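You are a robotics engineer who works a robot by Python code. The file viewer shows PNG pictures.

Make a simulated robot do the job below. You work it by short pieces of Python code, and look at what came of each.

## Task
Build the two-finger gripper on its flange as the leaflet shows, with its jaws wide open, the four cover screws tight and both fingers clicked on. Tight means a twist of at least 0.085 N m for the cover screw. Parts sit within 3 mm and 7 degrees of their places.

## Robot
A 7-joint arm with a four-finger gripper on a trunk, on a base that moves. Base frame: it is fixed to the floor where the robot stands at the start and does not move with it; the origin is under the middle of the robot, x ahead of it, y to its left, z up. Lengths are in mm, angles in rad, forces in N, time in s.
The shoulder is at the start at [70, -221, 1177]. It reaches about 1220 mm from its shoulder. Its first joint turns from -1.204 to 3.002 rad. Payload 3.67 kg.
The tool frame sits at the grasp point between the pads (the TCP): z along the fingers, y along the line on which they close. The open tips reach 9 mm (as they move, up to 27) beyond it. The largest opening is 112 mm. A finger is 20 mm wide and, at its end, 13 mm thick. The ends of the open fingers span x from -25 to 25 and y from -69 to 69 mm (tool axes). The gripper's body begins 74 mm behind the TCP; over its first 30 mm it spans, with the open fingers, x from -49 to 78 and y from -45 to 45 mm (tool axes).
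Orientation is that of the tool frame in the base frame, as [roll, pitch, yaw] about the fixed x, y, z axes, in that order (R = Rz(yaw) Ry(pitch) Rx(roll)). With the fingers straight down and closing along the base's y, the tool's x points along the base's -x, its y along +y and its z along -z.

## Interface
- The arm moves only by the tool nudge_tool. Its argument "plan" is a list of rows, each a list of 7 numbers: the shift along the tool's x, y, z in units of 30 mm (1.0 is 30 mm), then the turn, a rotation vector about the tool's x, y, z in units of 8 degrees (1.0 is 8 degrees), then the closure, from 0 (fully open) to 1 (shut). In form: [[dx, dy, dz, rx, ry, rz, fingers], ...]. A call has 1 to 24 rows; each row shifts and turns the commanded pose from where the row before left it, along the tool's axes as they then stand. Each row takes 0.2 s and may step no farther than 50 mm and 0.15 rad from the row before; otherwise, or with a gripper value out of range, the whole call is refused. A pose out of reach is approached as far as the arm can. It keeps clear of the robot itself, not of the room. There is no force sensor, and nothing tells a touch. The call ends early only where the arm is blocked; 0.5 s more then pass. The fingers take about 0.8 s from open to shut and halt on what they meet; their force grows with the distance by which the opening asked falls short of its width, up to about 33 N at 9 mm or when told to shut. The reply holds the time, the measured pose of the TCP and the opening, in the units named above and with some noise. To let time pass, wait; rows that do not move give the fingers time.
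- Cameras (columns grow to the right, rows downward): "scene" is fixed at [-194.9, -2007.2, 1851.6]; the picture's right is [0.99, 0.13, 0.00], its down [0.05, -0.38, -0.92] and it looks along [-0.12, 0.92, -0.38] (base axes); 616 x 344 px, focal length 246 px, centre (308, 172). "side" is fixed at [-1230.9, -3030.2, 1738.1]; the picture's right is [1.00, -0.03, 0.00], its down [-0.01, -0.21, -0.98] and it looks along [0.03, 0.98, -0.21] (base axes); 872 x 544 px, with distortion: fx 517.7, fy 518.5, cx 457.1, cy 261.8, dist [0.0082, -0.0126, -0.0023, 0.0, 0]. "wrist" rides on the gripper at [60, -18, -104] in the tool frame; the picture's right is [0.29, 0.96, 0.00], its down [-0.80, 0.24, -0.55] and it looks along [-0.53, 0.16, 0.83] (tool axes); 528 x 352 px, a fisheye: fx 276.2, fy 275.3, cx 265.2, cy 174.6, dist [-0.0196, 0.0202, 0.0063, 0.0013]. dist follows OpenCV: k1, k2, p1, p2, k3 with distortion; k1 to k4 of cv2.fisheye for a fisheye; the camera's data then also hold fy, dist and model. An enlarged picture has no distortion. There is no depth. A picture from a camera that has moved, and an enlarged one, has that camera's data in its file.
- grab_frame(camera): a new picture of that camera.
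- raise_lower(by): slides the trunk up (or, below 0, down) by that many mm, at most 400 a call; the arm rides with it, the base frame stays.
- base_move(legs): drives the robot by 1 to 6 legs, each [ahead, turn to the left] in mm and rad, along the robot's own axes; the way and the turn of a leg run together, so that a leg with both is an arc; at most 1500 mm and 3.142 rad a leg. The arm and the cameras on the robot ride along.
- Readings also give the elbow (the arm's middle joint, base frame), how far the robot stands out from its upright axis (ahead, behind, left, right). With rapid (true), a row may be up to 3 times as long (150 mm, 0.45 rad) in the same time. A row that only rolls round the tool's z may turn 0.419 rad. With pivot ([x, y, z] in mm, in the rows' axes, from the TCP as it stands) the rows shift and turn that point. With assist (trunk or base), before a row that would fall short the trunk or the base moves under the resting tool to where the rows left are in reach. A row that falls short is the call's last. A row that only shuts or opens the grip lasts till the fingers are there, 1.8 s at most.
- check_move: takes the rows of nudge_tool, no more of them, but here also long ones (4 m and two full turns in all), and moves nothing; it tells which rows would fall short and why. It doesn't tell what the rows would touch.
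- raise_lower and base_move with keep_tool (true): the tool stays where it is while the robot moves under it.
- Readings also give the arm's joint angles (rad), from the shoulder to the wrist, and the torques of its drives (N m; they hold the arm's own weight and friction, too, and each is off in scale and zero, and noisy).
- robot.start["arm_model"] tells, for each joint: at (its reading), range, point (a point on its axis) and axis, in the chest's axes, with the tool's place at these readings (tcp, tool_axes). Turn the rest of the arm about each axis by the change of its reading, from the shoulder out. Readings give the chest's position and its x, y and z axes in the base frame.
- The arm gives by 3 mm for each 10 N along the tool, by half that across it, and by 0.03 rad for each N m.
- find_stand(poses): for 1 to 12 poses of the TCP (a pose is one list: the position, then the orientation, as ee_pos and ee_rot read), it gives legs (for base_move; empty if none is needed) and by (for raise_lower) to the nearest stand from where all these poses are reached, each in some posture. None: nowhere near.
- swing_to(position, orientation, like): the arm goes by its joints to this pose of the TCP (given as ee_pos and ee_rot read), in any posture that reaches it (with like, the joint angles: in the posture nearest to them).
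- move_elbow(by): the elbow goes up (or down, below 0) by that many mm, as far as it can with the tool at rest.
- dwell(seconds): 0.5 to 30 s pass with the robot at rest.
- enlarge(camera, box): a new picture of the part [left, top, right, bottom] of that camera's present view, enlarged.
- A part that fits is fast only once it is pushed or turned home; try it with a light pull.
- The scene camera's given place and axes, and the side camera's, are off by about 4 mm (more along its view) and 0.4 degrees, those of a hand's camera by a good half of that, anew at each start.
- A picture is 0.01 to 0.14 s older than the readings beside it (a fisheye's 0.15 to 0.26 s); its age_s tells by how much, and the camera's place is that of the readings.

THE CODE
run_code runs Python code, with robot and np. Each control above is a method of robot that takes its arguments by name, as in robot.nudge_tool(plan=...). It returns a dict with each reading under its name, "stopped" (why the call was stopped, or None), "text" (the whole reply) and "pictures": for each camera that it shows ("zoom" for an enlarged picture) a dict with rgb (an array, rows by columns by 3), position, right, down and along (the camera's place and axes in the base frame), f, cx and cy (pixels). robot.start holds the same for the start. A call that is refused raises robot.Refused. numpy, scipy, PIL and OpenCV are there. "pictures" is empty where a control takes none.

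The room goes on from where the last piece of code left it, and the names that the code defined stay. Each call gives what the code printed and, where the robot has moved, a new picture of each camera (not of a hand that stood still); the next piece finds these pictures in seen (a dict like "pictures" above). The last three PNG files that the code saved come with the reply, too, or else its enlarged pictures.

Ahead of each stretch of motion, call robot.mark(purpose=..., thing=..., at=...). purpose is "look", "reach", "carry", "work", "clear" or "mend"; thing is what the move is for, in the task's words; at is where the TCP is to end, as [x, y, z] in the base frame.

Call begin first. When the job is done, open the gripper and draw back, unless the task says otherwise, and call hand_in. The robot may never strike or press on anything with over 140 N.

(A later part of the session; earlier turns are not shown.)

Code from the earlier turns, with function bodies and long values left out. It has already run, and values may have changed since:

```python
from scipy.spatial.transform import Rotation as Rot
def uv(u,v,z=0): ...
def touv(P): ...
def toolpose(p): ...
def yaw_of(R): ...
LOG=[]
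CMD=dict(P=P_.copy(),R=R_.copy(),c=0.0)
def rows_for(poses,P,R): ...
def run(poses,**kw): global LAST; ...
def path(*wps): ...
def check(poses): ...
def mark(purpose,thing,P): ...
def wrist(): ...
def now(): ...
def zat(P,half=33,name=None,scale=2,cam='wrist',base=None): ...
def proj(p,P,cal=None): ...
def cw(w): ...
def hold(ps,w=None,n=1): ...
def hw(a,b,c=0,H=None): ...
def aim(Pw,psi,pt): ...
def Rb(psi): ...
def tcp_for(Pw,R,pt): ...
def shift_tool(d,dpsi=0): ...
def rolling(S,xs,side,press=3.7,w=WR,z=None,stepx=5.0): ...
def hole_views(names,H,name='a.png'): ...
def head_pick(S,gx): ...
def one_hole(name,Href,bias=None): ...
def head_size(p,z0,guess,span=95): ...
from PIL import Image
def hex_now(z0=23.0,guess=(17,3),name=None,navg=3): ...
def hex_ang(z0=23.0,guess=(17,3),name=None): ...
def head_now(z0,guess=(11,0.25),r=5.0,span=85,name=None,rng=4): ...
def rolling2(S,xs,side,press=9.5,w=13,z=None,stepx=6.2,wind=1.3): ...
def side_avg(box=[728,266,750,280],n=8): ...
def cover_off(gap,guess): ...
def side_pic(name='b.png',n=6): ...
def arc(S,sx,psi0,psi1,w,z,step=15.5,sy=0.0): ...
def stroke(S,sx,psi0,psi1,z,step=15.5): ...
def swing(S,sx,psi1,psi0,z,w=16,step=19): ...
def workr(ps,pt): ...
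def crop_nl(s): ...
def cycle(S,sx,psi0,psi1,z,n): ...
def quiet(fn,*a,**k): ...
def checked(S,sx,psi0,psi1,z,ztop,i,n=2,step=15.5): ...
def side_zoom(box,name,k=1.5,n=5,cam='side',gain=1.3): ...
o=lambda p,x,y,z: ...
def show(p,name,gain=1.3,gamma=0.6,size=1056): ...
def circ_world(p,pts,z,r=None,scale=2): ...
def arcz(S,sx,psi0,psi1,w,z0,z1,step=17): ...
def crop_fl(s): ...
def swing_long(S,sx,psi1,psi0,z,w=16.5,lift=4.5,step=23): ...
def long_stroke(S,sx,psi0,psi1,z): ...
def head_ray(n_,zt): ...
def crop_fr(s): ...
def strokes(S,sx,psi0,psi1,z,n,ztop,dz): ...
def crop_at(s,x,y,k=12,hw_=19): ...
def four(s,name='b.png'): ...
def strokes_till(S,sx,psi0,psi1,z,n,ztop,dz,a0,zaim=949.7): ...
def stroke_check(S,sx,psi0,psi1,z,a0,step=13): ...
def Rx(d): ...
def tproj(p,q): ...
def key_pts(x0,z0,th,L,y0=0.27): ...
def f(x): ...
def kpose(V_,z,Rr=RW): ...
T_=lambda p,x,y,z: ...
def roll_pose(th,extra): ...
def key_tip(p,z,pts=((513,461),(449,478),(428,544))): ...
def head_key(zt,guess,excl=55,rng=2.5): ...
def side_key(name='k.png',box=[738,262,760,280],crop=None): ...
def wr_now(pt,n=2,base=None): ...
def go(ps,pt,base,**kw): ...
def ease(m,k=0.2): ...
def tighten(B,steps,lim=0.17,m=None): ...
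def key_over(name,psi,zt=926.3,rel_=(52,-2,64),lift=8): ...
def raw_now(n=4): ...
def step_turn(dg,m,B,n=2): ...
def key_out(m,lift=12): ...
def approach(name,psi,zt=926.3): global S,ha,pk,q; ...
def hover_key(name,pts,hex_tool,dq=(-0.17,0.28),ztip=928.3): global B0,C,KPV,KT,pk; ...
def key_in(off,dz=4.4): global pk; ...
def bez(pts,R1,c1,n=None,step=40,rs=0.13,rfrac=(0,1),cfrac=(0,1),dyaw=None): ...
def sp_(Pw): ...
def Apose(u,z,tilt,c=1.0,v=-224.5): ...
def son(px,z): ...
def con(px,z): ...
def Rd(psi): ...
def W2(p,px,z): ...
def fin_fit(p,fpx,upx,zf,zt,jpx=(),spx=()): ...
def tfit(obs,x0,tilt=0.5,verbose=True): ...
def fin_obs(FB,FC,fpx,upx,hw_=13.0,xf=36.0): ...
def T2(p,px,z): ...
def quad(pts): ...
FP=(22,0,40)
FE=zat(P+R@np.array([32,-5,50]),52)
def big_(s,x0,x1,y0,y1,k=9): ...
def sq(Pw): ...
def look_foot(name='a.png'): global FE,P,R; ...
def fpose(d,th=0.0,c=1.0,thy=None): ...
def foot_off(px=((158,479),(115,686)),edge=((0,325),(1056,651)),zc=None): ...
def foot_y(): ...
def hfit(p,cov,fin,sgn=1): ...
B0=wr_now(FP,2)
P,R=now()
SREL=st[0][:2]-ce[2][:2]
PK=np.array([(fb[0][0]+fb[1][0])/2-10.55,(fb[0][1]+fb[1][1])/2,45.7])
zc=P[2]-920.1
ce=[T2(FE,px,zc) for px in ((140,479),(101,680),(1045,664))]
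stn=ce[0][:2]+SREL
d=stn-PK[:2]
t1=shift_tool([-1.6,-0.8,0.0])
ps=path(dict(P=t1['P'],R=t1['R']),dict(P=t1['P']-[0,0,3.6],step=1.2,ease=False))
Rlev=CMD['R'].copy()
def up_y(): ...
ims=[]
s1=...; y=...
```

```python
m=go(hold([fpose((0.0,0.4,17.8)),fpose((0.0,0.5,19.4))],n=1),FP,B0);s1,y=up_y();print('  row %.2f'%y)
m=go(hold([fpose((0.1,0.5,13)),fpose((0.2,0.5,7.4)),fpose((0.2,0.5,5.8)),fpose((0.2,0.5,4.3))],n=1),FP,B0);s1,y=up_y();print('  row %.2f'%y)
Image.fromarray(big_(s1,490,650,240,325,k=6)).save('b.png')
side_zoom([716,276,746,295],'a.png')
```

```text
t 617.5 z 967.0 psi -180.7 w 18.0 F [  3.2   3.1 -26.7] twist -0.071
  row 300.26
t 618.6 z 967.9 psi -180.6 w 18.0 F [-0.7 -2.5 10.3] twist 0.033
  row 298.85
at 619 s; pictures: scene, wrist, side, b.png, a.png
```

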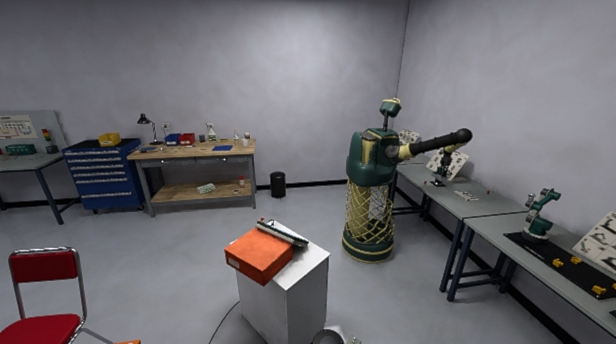

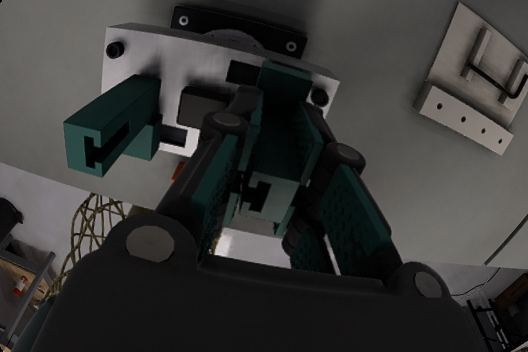

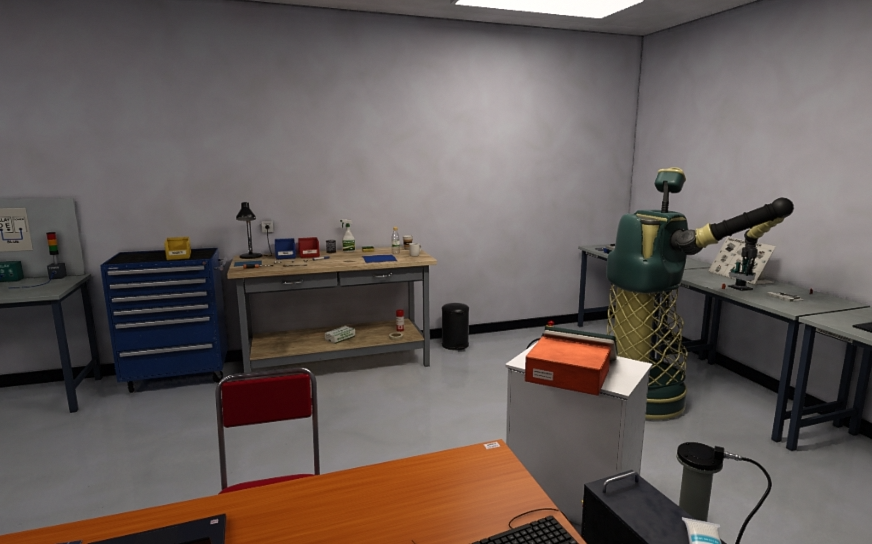

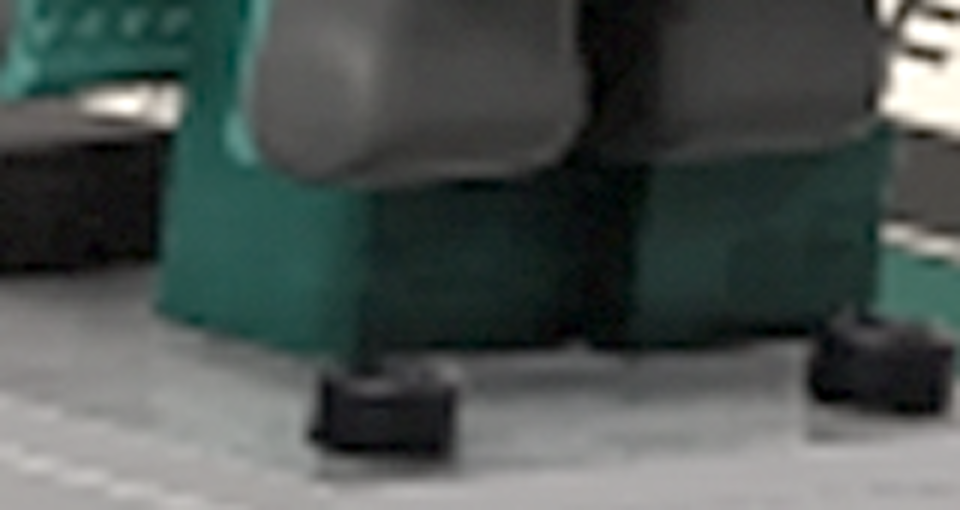

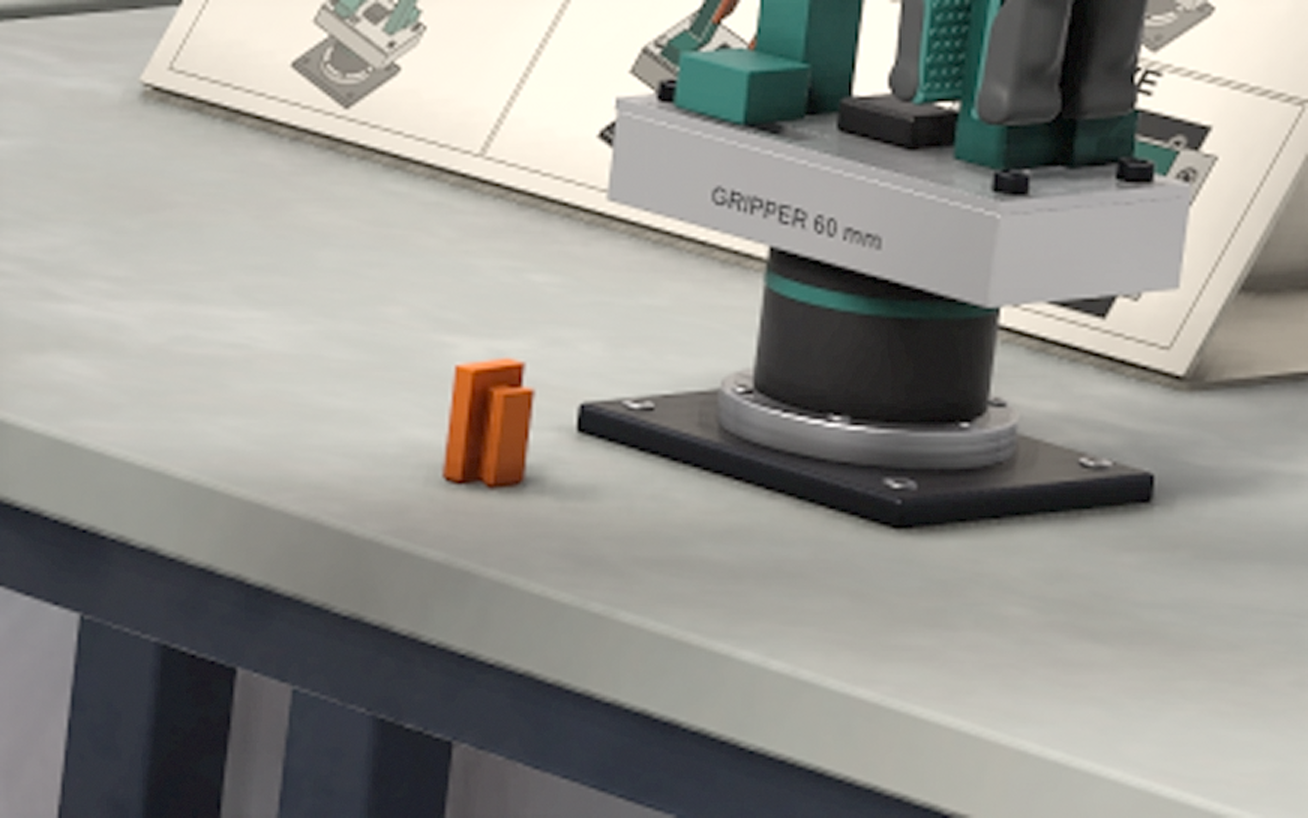

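```python
p0_=fpose((0.2,0.6,7.6))
mark('clear','second finger',p0_[0]+[0,0,66])
ps=[p0_,(p0_[0],p0_[1],cw(27)),(p0_[0]+[0,0,5],p0_[1],cw(30)),(p0_[0]+[0,0,22],p0_[1],cw(32)),(p0_[0]+[0,0,45],p0_[1],cw(34)),(p0_[0]+[0,0,66],p0_[1],cw(36))]
quiet(run,hold(ps))
P,R=now();pw=wrist();FH=zat(uv(872,52,975),60,base=pw);show(FH,'a.png')
PA=zat(uv(731,99,835),22,base=pw);show(PA,'b.png')
for psi in (-250,-270,-285):
    for T in (uv(731,123,910),uv(731,123,868),uv(865,84,1050),uv(865,84,1015)):
        pp=path(dict(P=T,R=Rb(psi),dyaw=psi+180.7,step=200,rstep=0.5,ease=False))
        print(psi,touv(T),robot.check_move(plan=rows_for(pp,CMD['P'],CMD['R']))['text'][:150])
```

```text
t 620.6 cam-tcp [ 863.53   49.57 1033.44] yaw -162.76 err [-0.66  1.13  0.46] rot err(deg) [ 0.21 -0.19 -0.26] ee-cam [-0.99  0.02 -0.44] w 35.9 stopped None
-250 [731. 123. 910.] every row is in reach
-250 [731. 123. 868.] every row is in reach
-250 [ 865.   84. 1050.] every row is in reach
-250 [ 865.   84. 1015.] every row is in reach
-270 [731. 123. 910.] every row is in reach
-270 [731. 123. 868.] every row is in reach
-270 [ 865.   84. 1050.] every row is in reach
-270 [ 865.   84. 1015.] every row is in reach
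-285 [731. 123. 910.] every row is in reach
-285 [731. 123. 868.] every row is in reach
-285 [ 865.   84. 1050.] every row is in reach
-285 [ 865.   84. 1015.] every row is in reach
at 621 s; pictures: scene, wrist, side, a.png, b.png
```

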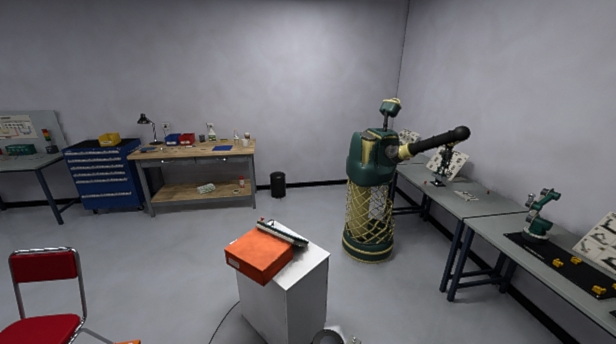

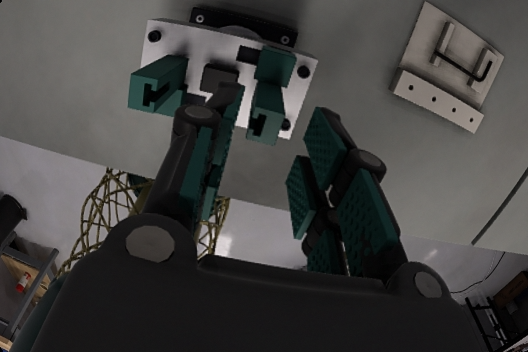

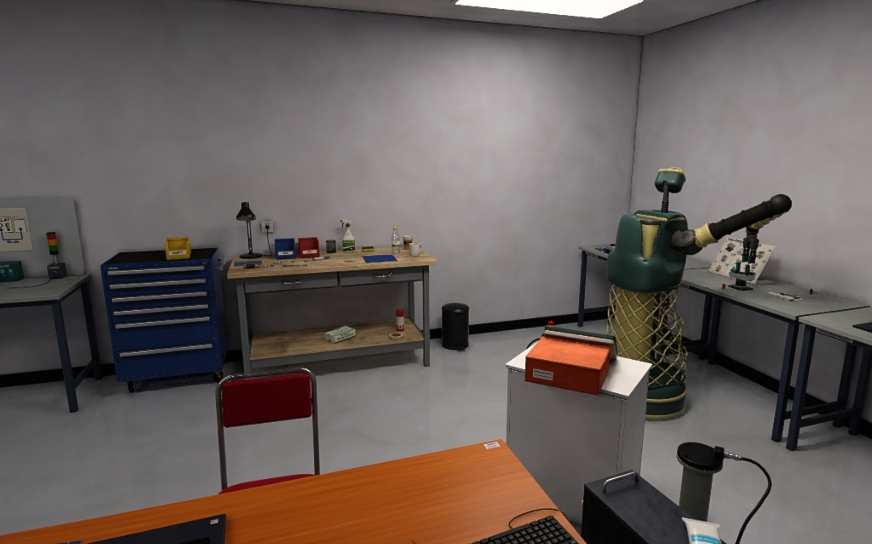

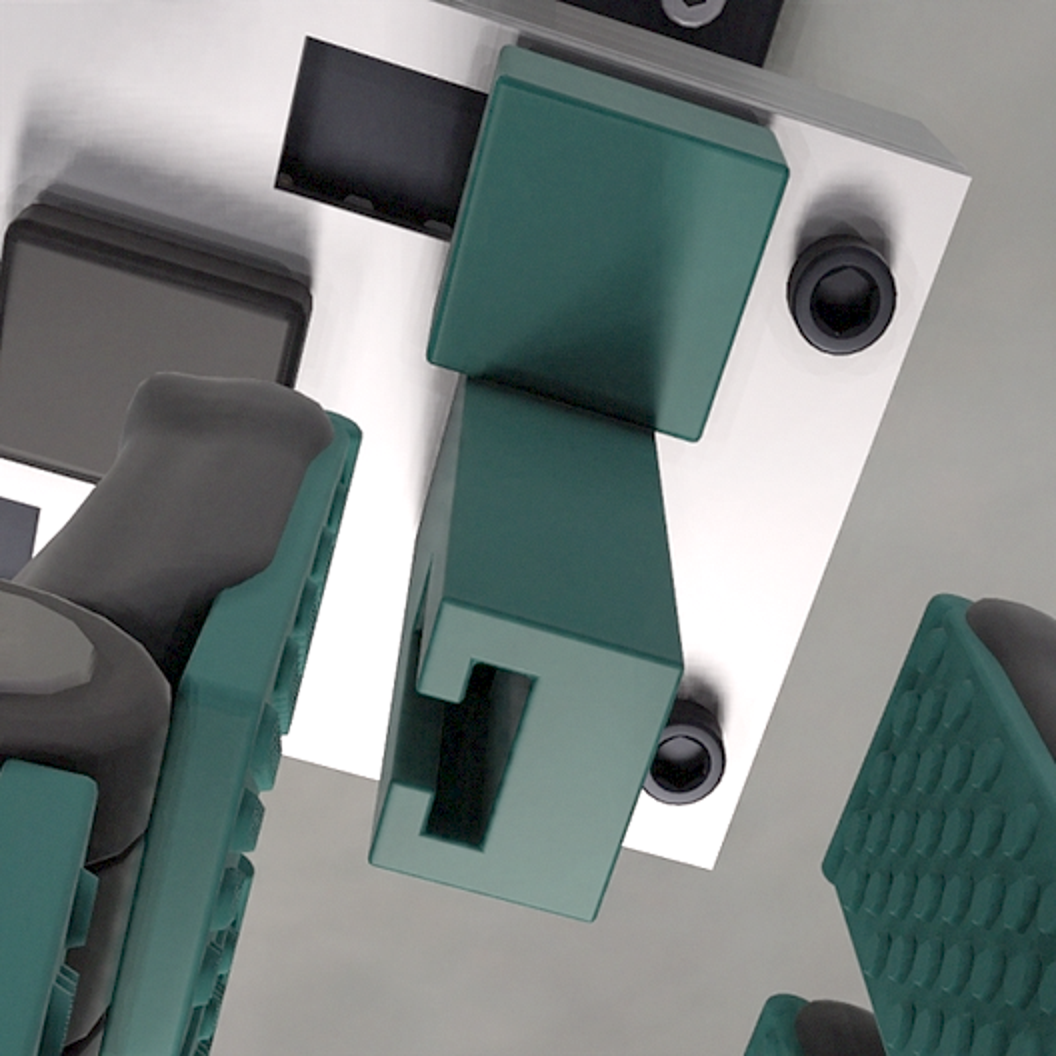

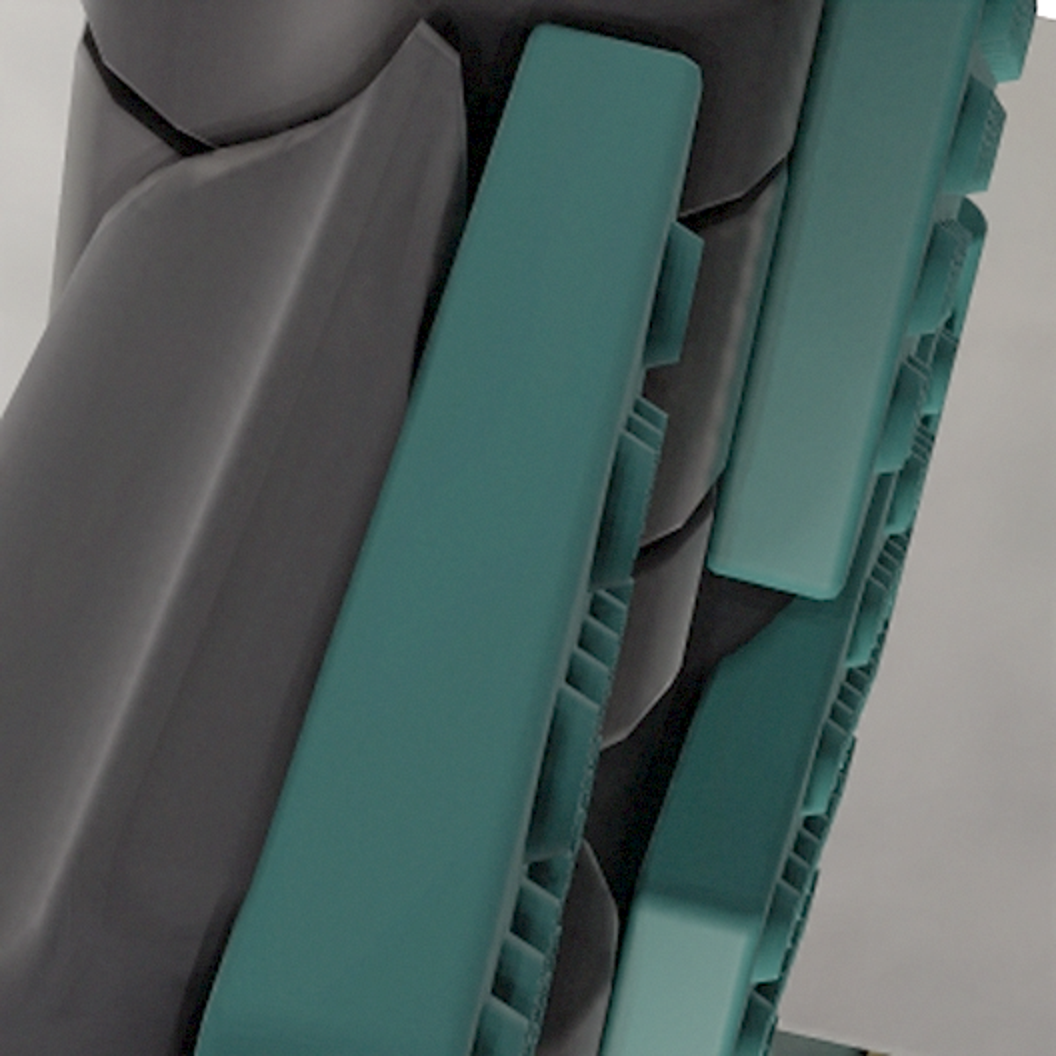

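```python
x=hfit(FH,[((971,179),(37,-70,0)),((713,870),(-37,-70,0)),((306,36),(31.2,-8.1,0)),((274,188),(17.85,-8.1,0)),((843,299),(24,-61,6))],
 [((498,75),(36,-13,15.7)),((791,164),(36,13,15.7)),((699,444),(11.3,13,15.7)),((426,361),(11.3,-13,15.7)),((441,598),(11,-9,69.6)),((685,665),(11,9,69.6)),((595,922),(-11,9,69.6)),((367,861),(-11,-9,69.6))],sgn=-1)
Rf=Rb(-270);Ph=tcp_for(uv(731,101,853),Rf,(27,0,48))-uv(-0.7,2,0.5)
mark('reach','first pad',Ph)
ps=bez([uv(790,80,1052),uv(728,125,1040),Ph],Rf,cw(36),step=30,rs=0.14,rfrac=(0.0,0.85),dyaw=-270+180.5)
for P_,R_,c in ps: print(touv(P_),round(yaw_of(R_)-18))
t=robot.check_move(plan=rows_for(ps,CMD['P'],CMD['R']))['text'];print(t)
if 'every row' in t:
    quiet(run,hold(ps,n=2));print(LOG[-1]['q'])
    P,R=now();PA=zat(uv(731,99,845),36);show(PA,'a.png')
    side_zoom([716,276,746,295],'b.png')
```

```text
cover shift [ 0.5 -0.3  0.6] [ 0.03  0.03 -0.02] finger a,b,c [ -0.55 -38.37  -1.85] rot [-0.38 -2.15  0.26] res [2.  0.1 0.8 0.6 2.5 1.  0.8 0.8 0.7 0.7 0.7 0.5 1.5]
[ 856.16   51.92 1034.92] -184
[ 840.13   59.3  1038.01] -192
[ 824.15   67.2  1039.76] 161
[ 808.3    75.55 1039.74] 153
[ 792.8    84.2  1037.35] 146
[ 778.11   92.88 1031.96] 138
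[ 764.92  101.1  1023.11] 131
[ 753.96  108.31 1010.95] 123
[745.57 114.13 996.26] 116
[739.57 118.53 979.97] 108
[735.56 121.7  962.81] 101
[733.09 123.86 945.19] 93
[731.85 125.2  927.37] 90
[731.55 125.87 909.46] 90
[731.7 126.  900.5] 90
every row is in reach
t 624.2 cam-tcp [731.81 126.79 901.04] yaw 107.92 err [0.11 0.79 0.54] rot err(deg) [-0.12  0.21 -0.08] ee-cam [-0.92  1.74  0.46] w 35.9 stopped None
[2.51 0.19 0.32 2.46 1.87 0.35 3.01]
at 624 s; pictures: scene, wrist, side, a.png, b.png
```

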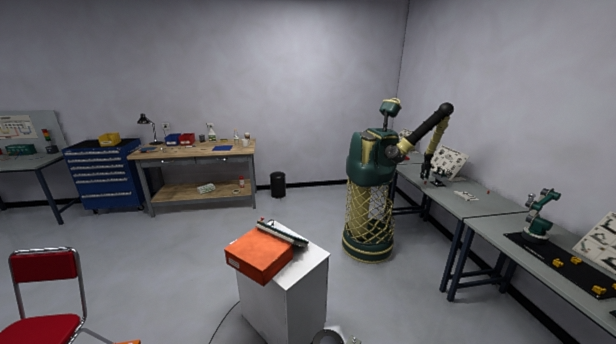

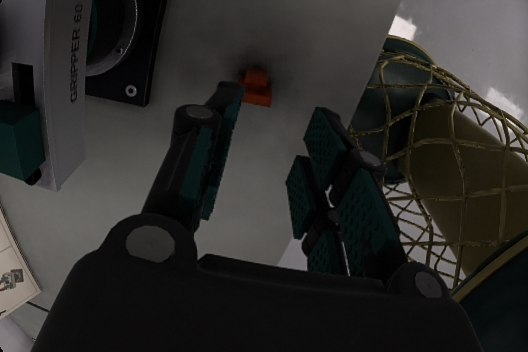

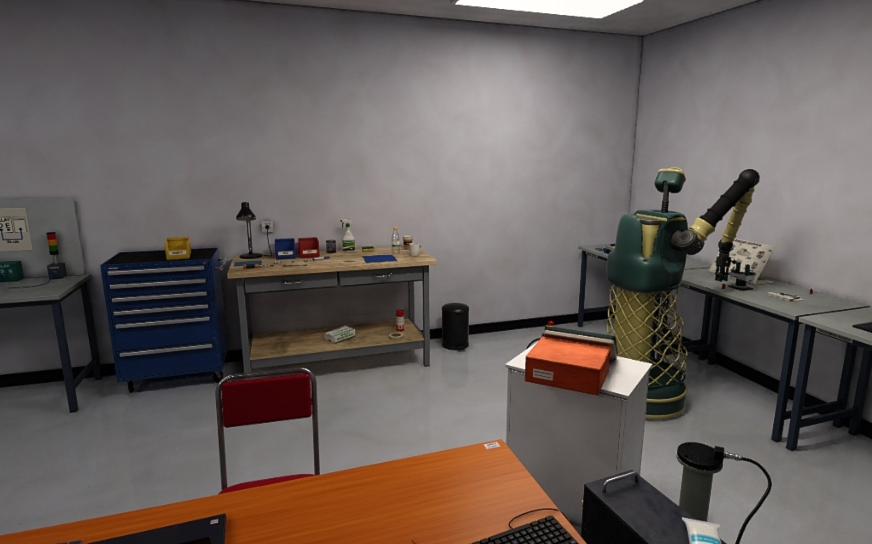

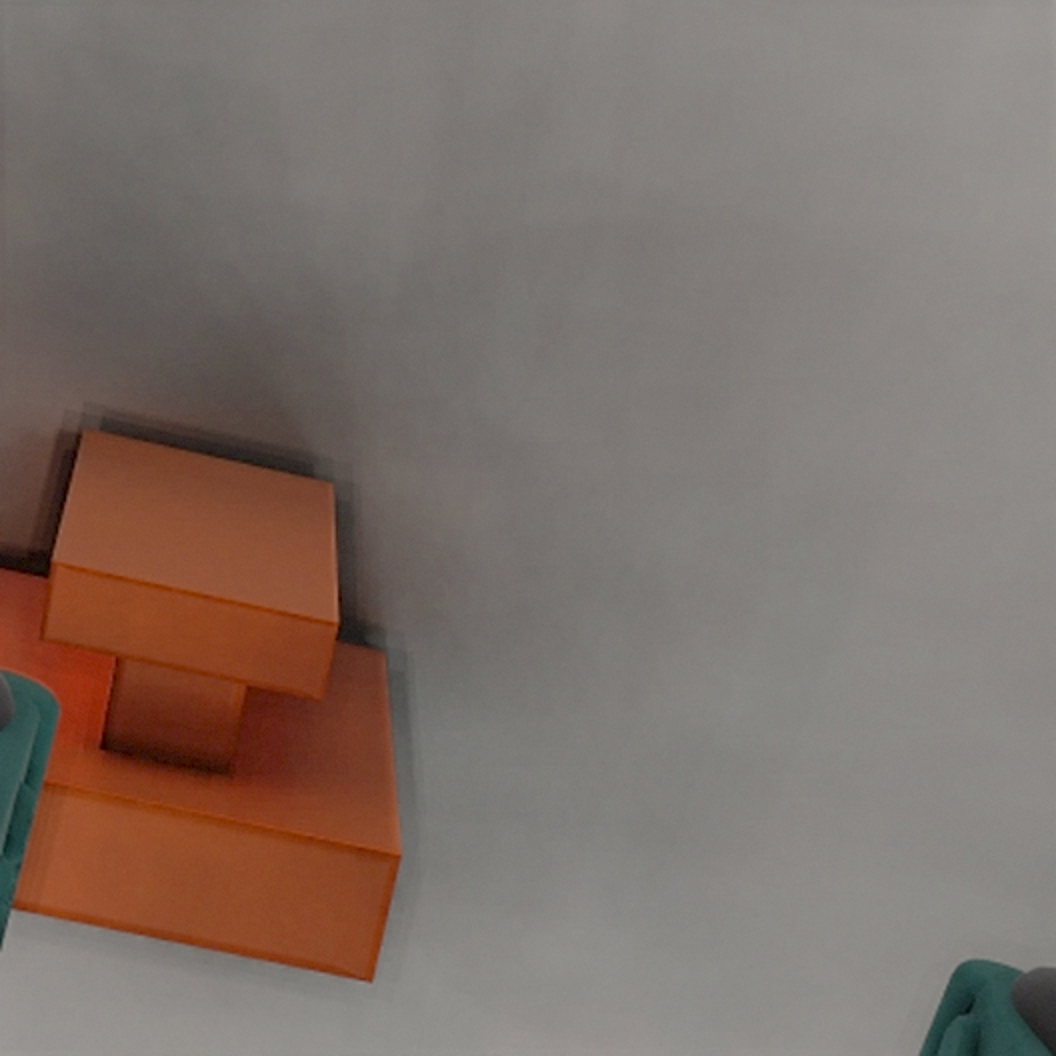

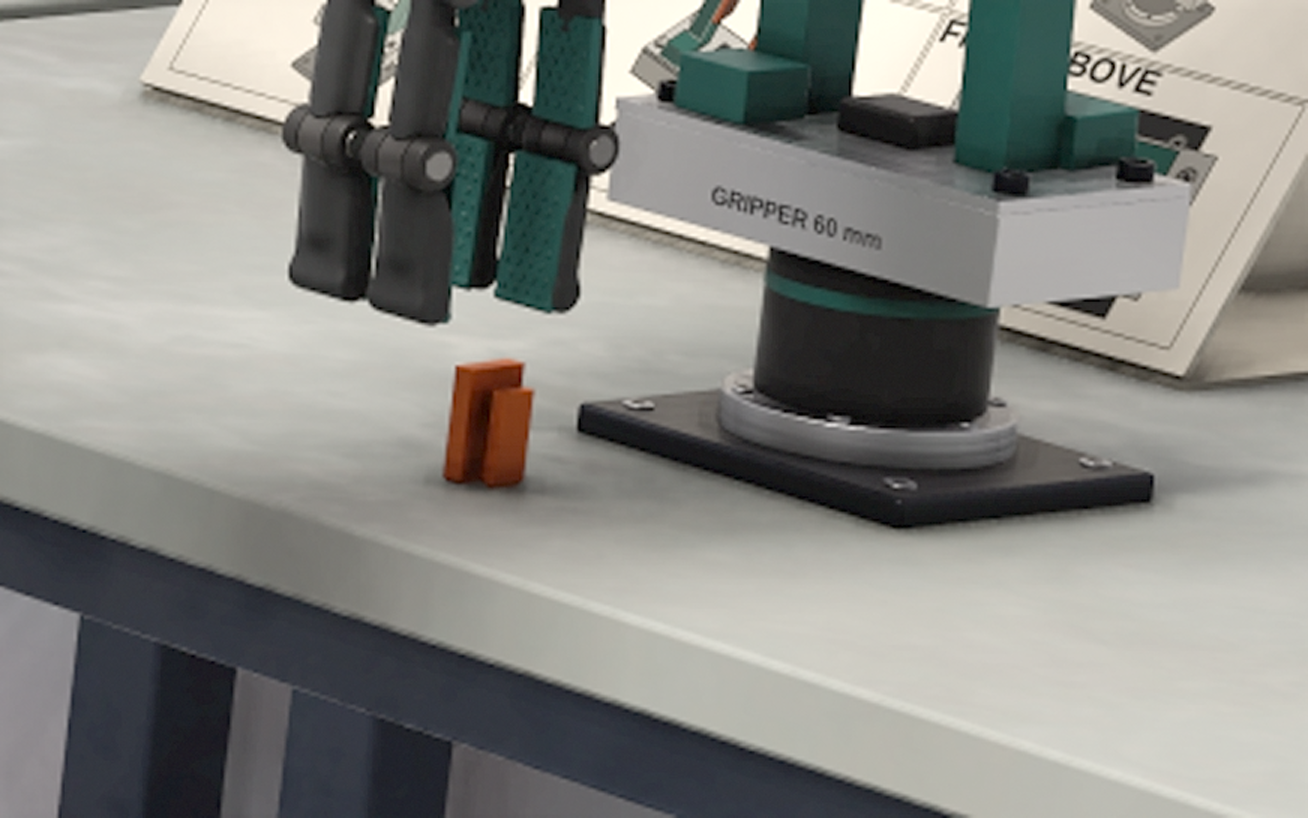

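```python
print([ (j['range']) for j in robot.start['arm_model']['joints']] if 'joints' in robot.start['arm_model'] else robot.start['arm_model'].keys())
sz=side_zoom([716,276,746,295],'b.png');Image.open('b.png').crop((420,340,560,500)).resize((980,1120),Image.BICUBIC).save('b.png')
Pb=uv(740,105,817.3);print('px/mm',(proj(sz,Pb+[0,0,10])-proj(sz,Pb))*1.5/10)
Pp,Rp=toolpose(PA);zb=Pp[2]-817.3;print(zb)
for hr,hp in ((28,35.5),(27,34.5)):
    rb=[T2(PA,px,zb) for px in ((85,431),(333,483))];rt=[T2(PA,px,zb-hr) for px in ((53,562),(339,622),(323,699),(42,639))]
    nk=[T2(PA,px,zb-hr) for px in ((101,749),(232,776))];pt=[T2(PA,px,zb-hp) for px in ((47,783),(401,854),(373,983),(13,908))];pb=[T2(PA,(385,652),zb)]
    q_=quad(rt);c_=q_[0];an=np.radians((q_[3]+2*q_[4])/3);Rr=Rot.from_rotvec([0,0,an]).as_matrix();print(q_,np.degrees(an))
    for nm,L_ in (('rail bottom',rb),('rail top',rt),('neck',nk),('plate top',pt),('plate bottom',pb)): print('  ',nm,np.array([(Rr.T@(x-c_))[:2] for x in L_]).round(2).tolist())
```

```text
dict_keys(['at', 'range', 'point', 'axis', 'slides', 'tcp', 'tool_axes'])
px/mm [ 0.36 -3.2 ]
83.74296237104204
(array([ 21.  , -12.84,  55.74]), np.float64(3.469465088871546), np.float64(13.102354547268966), np.float64(-4.915221229004142), np.float64(-4.468886189198241)) -4.617664535800208
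   rail bottom [[1.74, -6.56], [1.81, 6.55]]
   rail top [[1.73, -6.58], [1.74, 6.56], [-1.77, 6.54], [-1.7, -6.53]]
   neck [[-6.05, -3.06], [-6.06, 3.11]]
   plate top [[-5.83, -5.18], [-5.79, 10.9], [-11.87, 10.92], [-11.71, -5.78]]
   plate bottom [[-6.06, 11.04]]
(array([ 20.75, -12.8 ,  56.74]), np.float64(3.4911571642402865), np.float64(13.184274167460261), np.float64(-4.9152212290041755), np.float64(-4.468886189198203)) -4.617664535800194
   rail bottom [[2.0, -6.58], [2.06, 6.52]]
   rail top [[1.74, -6.62], [1.75, 6.6], [-1.78, 6.59], [-1.71, -6.57]]
   neck [[-6.09, -3.08], [-6.1, 3.13]]
   plate top [[-5.88, -5.21], [-5.84, 10.97], [-11.96, 11.0], [-11.8, -5.82]]
   plate bottom [[-5.81, 11.02]]
at 624 s; pictures: b.png
```

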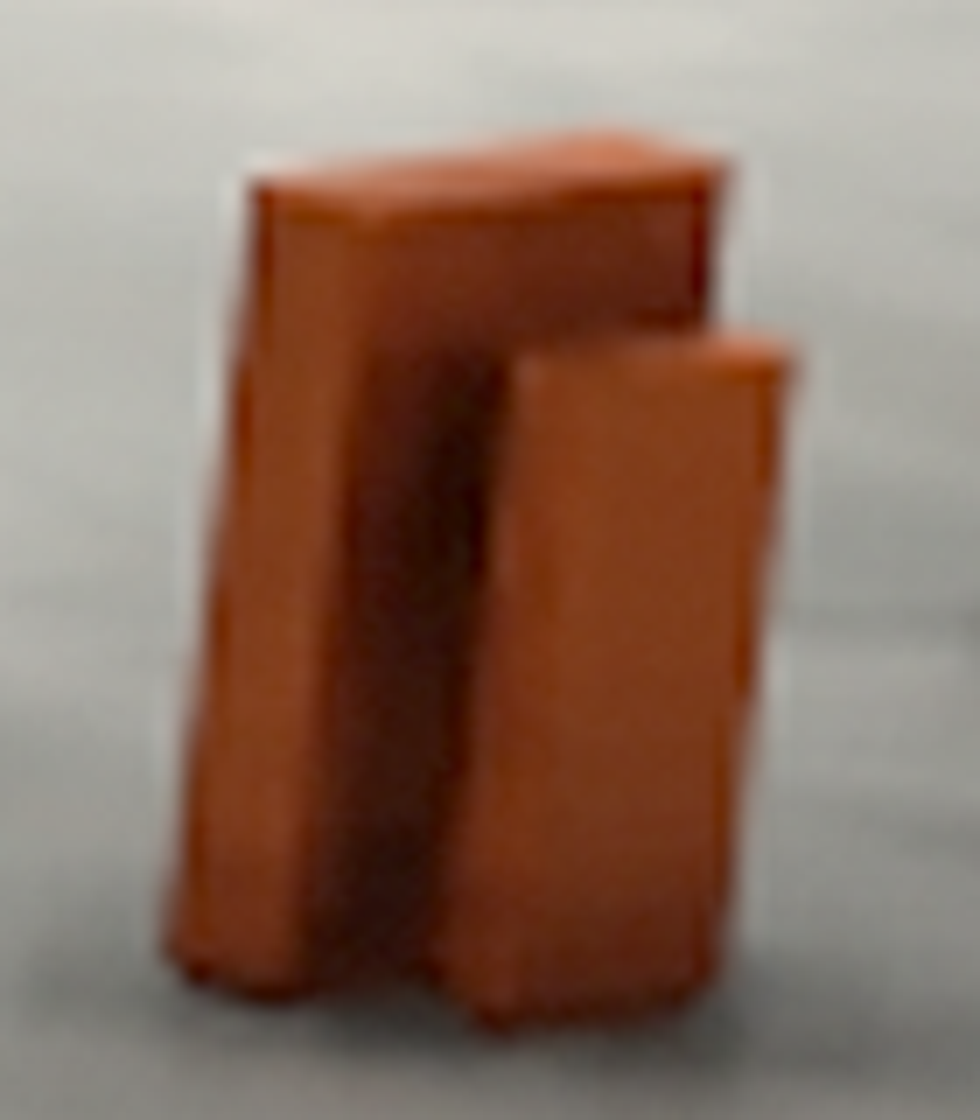

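```python
Pm,Rm=now();Ow=Pm+Rm@np.array([21.0,-12.84,55.74])
tg=aim(Ow,yaw_of(Rm)+4.6,(29.4,0.35,30.2));print(touv(tg['P']))
mark('reach','first pad',tg['P'])
ps=path(dict(P=tg['P']+[0,0,15],R=tg['R'],c=cw(34),step=8),dict(P=tg['P'],c=cw(29),step=6))
quiet(run,hold(ps,n=2))
P,R=now();PB=zat(P+R@np.array([27,0,36]),42);show(PB,'a.png')
side_zoom([716,276,746,295],'b.png');Image.open('b.png').crop((380,300,600,500)).resize((1100,1000),Image.BICUBIC).save('b.png')
```

```text
[742.44 134.27 874.89]
t 626.9 cam-tcp [742.46 137.13 875.45] yaw 112.39 err [0.01 2.85 0.55] rot err(deg) [-0.07  0.29 -0.21] ee-cam [-0.59 -0.07  0.95] w 28.9 stopped None
at 627 s; pictures: scene, wrist, side, a.png, b.png
```

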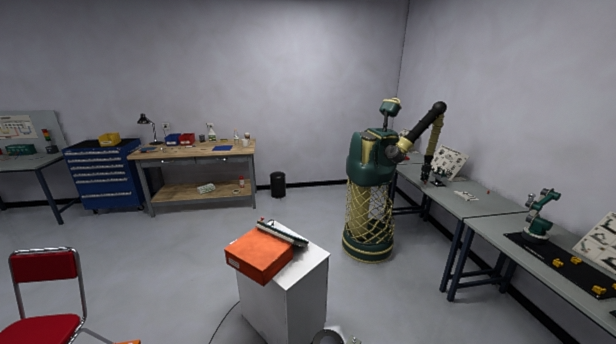

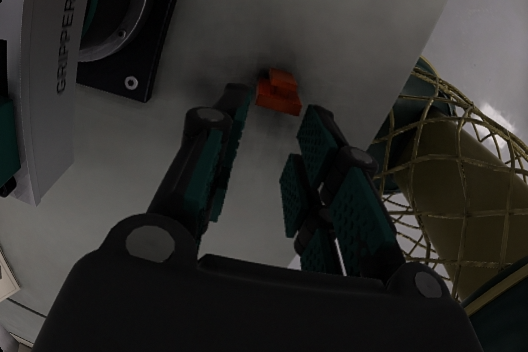

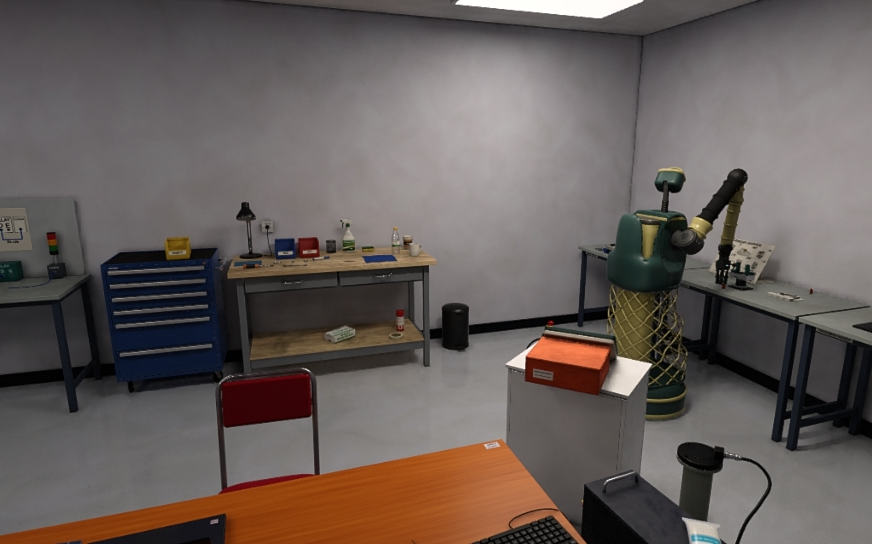

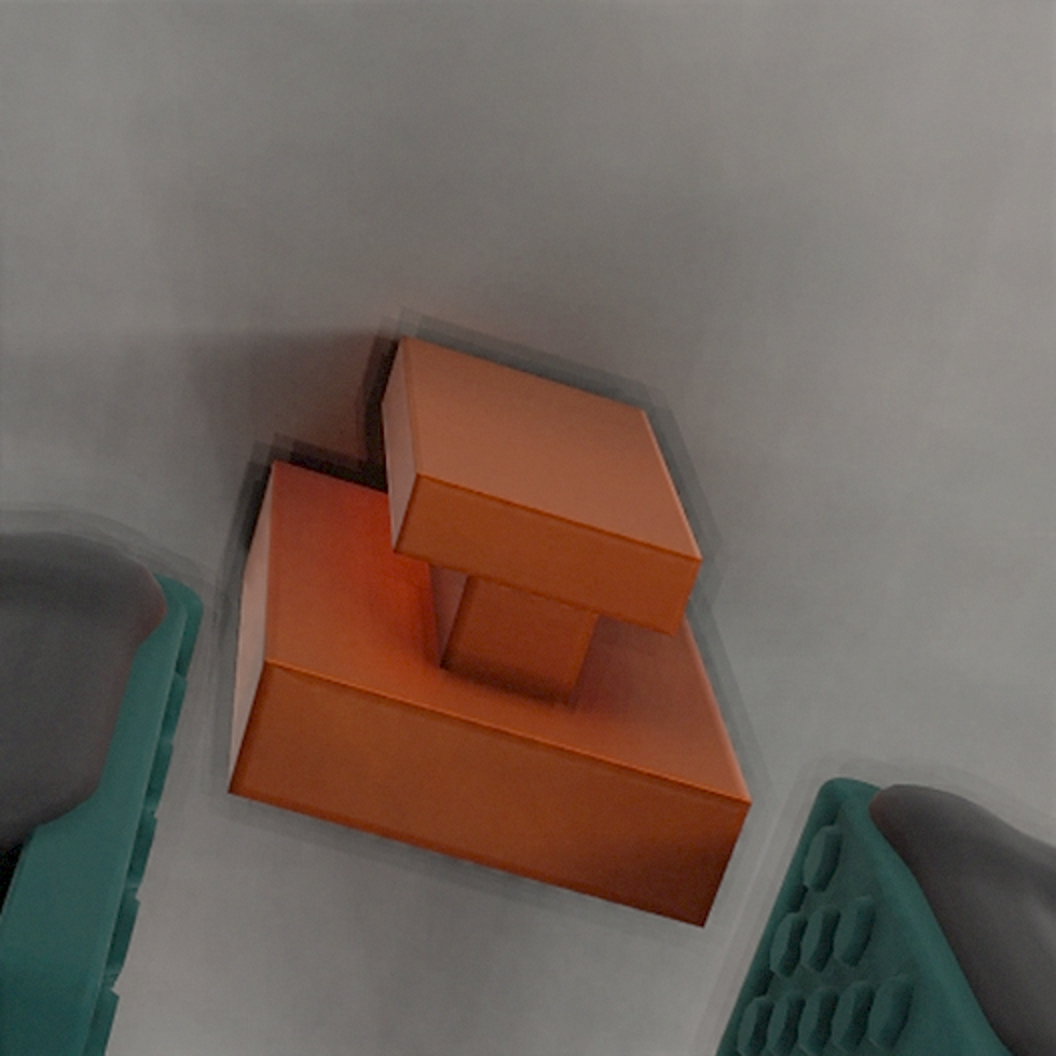

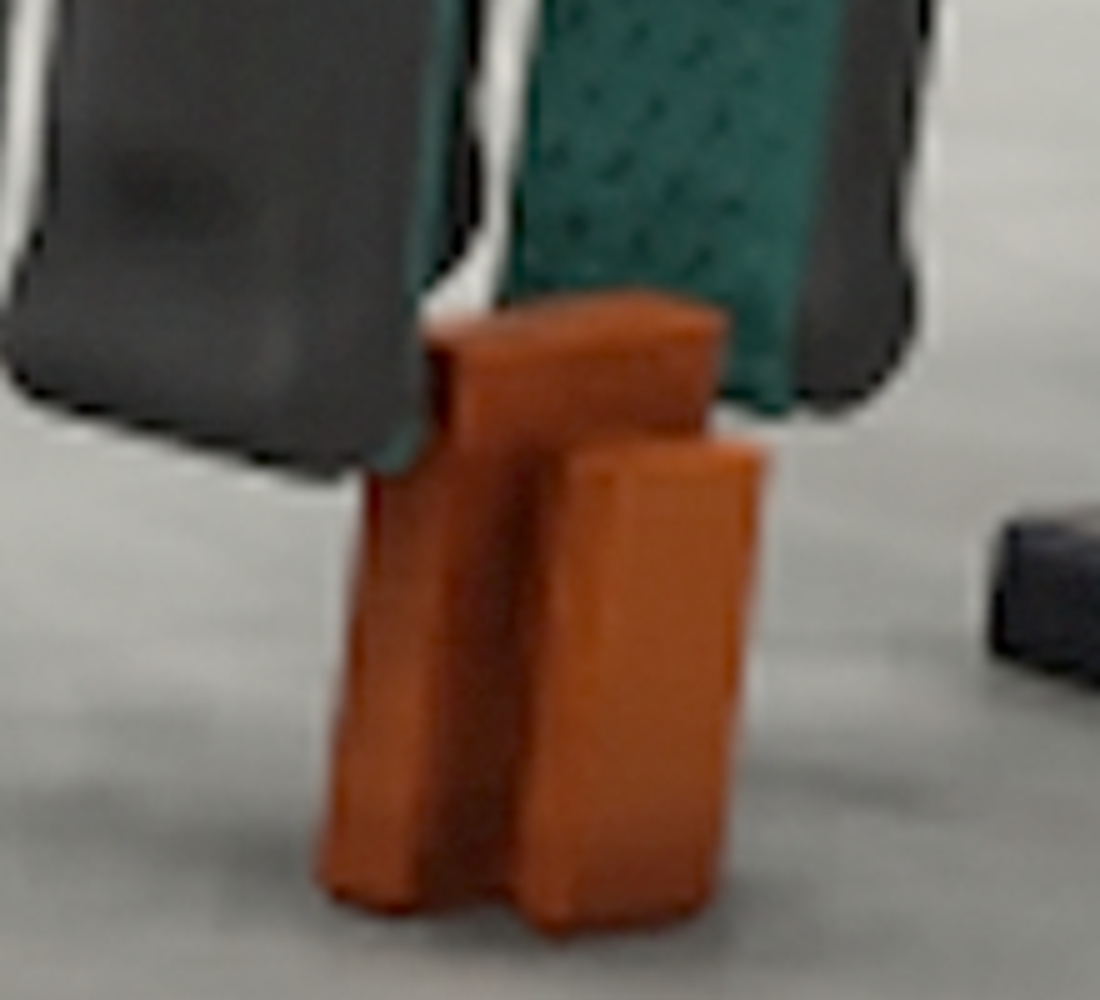

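```python
def pad_obs(p,rt,rb,pt=None,pb=None):
    o=[(p,px,(X,Y,0)) for px,(X,Y) in zip(rt,((1.75,-6.55),(1.75,6.55),(-1.75,6.55),(-1.75,-6.55))) if px]
    o+=[(p,px,(1.75,Y,28)) for px,Y in zip(rb,(-6.55,6.55)) if px]
    if pt: o+=[(p,px,(X,Y,-7.3)) for px,(X,Y) in zip(pt,((-5.9,-11),(-5.9,11),(-11.9,11),(-11.9,-11))) if px]
    if pb: o+=[(p,pb,(-5.9,-11,28))]
    return o
xh=tfit(pad_obs(PB,((416,473),(702,559),(673,634),(393,552)),((404,337),(645,411)),((265,660),(752,800),(704,928),(229,793)),(273,461)),(29,0,30),tilt=0.3)
print([T2(PB,px,28.3)[:2].round(2).tolist() for px in ((205,602),(826,782))])
Image.new('RGB',(8,8)).save('a.png')
```

```text
origin [29.62 -0.17 30.2 ] rot [-0.07 -0.09  0.17] res [0.11 0.13 0.02 0.11 0.1  0.1  0.09 0.14 0.05 0.04 0.2 ]
[[23.93, -14.13], [23.96, 14.95]]
at 627 s; pictures: a.png
```

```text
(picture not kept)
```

```python
t1=shift_tool([0.3,-0.55,0.1],-0.15)
quiet(run,hold([(t1['P'],t1['R'],cw(25)),(t1['P'],t1['R'],cw(20.5)),(t1['P'],t1['R'],1.0)],n=1))
w_=LOG[-1]['w']
P,R=now();PB=zat(P+R@np.array([27,0,36]),42);show(PB,'a.png')
Rn=Rb(-270.7+0.2);Sl=hw(-0.3,-35.1,0);Sl[2]=991
Ph=tcp_for(Sl,Rn,(42,0.4,63.5))-uv(-0.3,2.3,0.5)
ps=[(CMD['P']+[0,0,5],CMD['R'],1.0)]
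Pk=CMD['P'].copy();CMD['P']=ps[0][0]
ps+=bez([uv(742,135,1050),uv(790,105,1090),Ph],Rn,1.0,step=30,rfrac=(0.1,0.9));CMD['P']=Pk
for P_,R_,c in ps: print(touv(P_),round(yaw_of(R_)-18))
check(ps)
```

```text
t 627.8 cam-tcp [742.81 136.68 875.25] yaw 112.39 err [-0.21  2.67  0.46] rot err(deg) [-0.07  0.31 -0.06] ee-cam [-0.66 -0.03  1.05] w 22.0 stopped None
[743.01 134.02 879.79] 94
[743.04 134.03 893.48] 94
[743.83 133.61 920.85] 94
[745.83 132.51 948.13] 94
[749.47 130.57 975.19] 93
[ 755.44  127.53 1001.73] 92
[ 764.9   123.04 1026.99] 92
[ 779.74  116.71 1048.98] 91
[ 801.46  108.77 1063.17] 90
[ 827.41  101.12 1065.76] 90
[ 853.31   95.34 1059.31] 89
[ 865.74   93.2  1054.  ] 89
every row is in reach
at 628 s; pictures: scene, wrist, side, a.png
```

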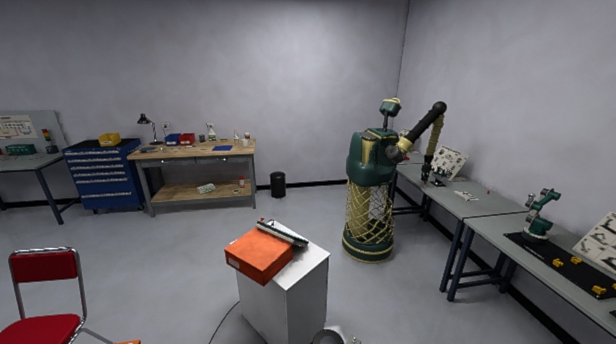

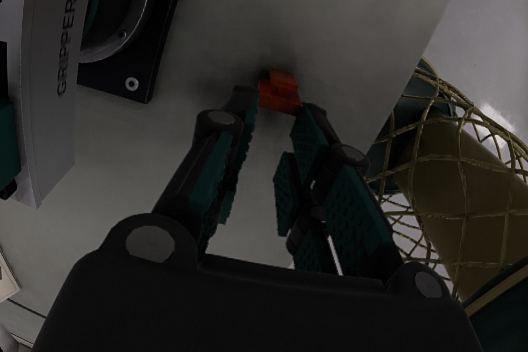

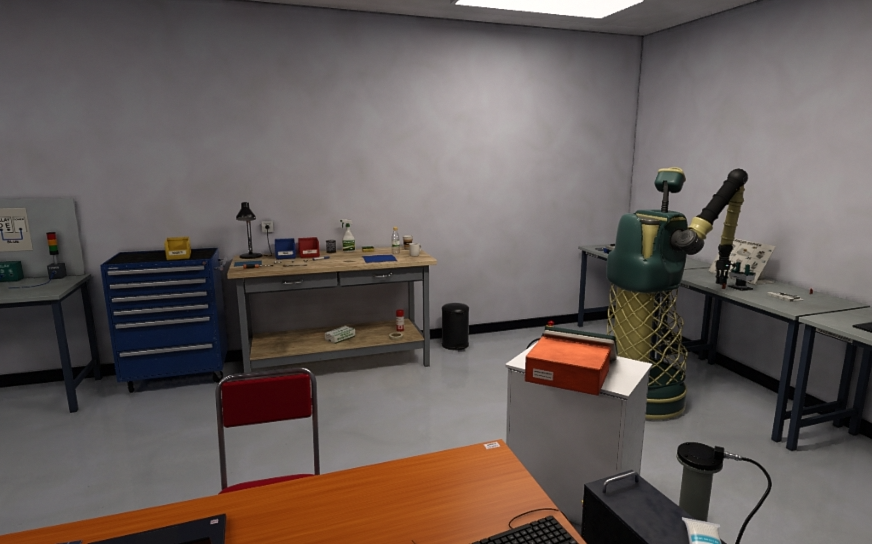

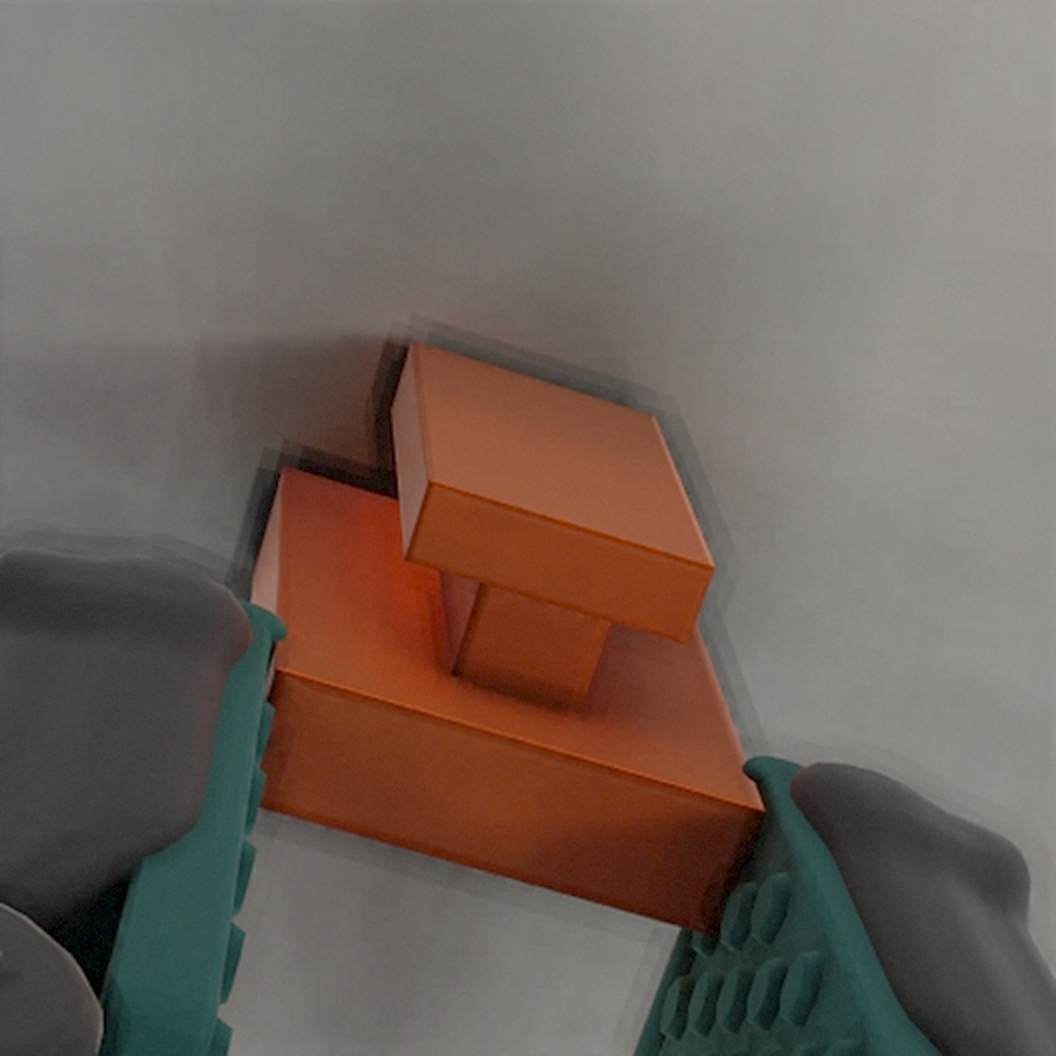

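```python
mark('carry','first pad into the right finger\'s slot',tcp_for(Sl,Rn,(29.4,0.4,30)))
quiet(run,hold(ps,n=1))
RP=(29.4,0.4,58)
B0=wr_now(RP,2);print(LOG[-1]['q'])
P,R=now();PD=zat(P+R@np.array([38,0,52]),42);show(PD,'a.png')
ps_=side_zoom([730,255,756,272],'b.png')
```

```text
t 630.7 cam-tcp [ 865.04   96.27 1056.01] yaw 107.50 err [-0.69  3.07  2.01] rot err(deg) [ 0.13 -0.08 -0.  ] ee-cam [-2.01  0.47 -0.21] w 22.0 stopped None
   F [-0.2  0.5  5.5] twist 0.015
[2.68 0.41 0.38 2.16 2.38 0.8  2.39]
at 632 s; pictures: scene, wrist, side, a.png, b.png
```

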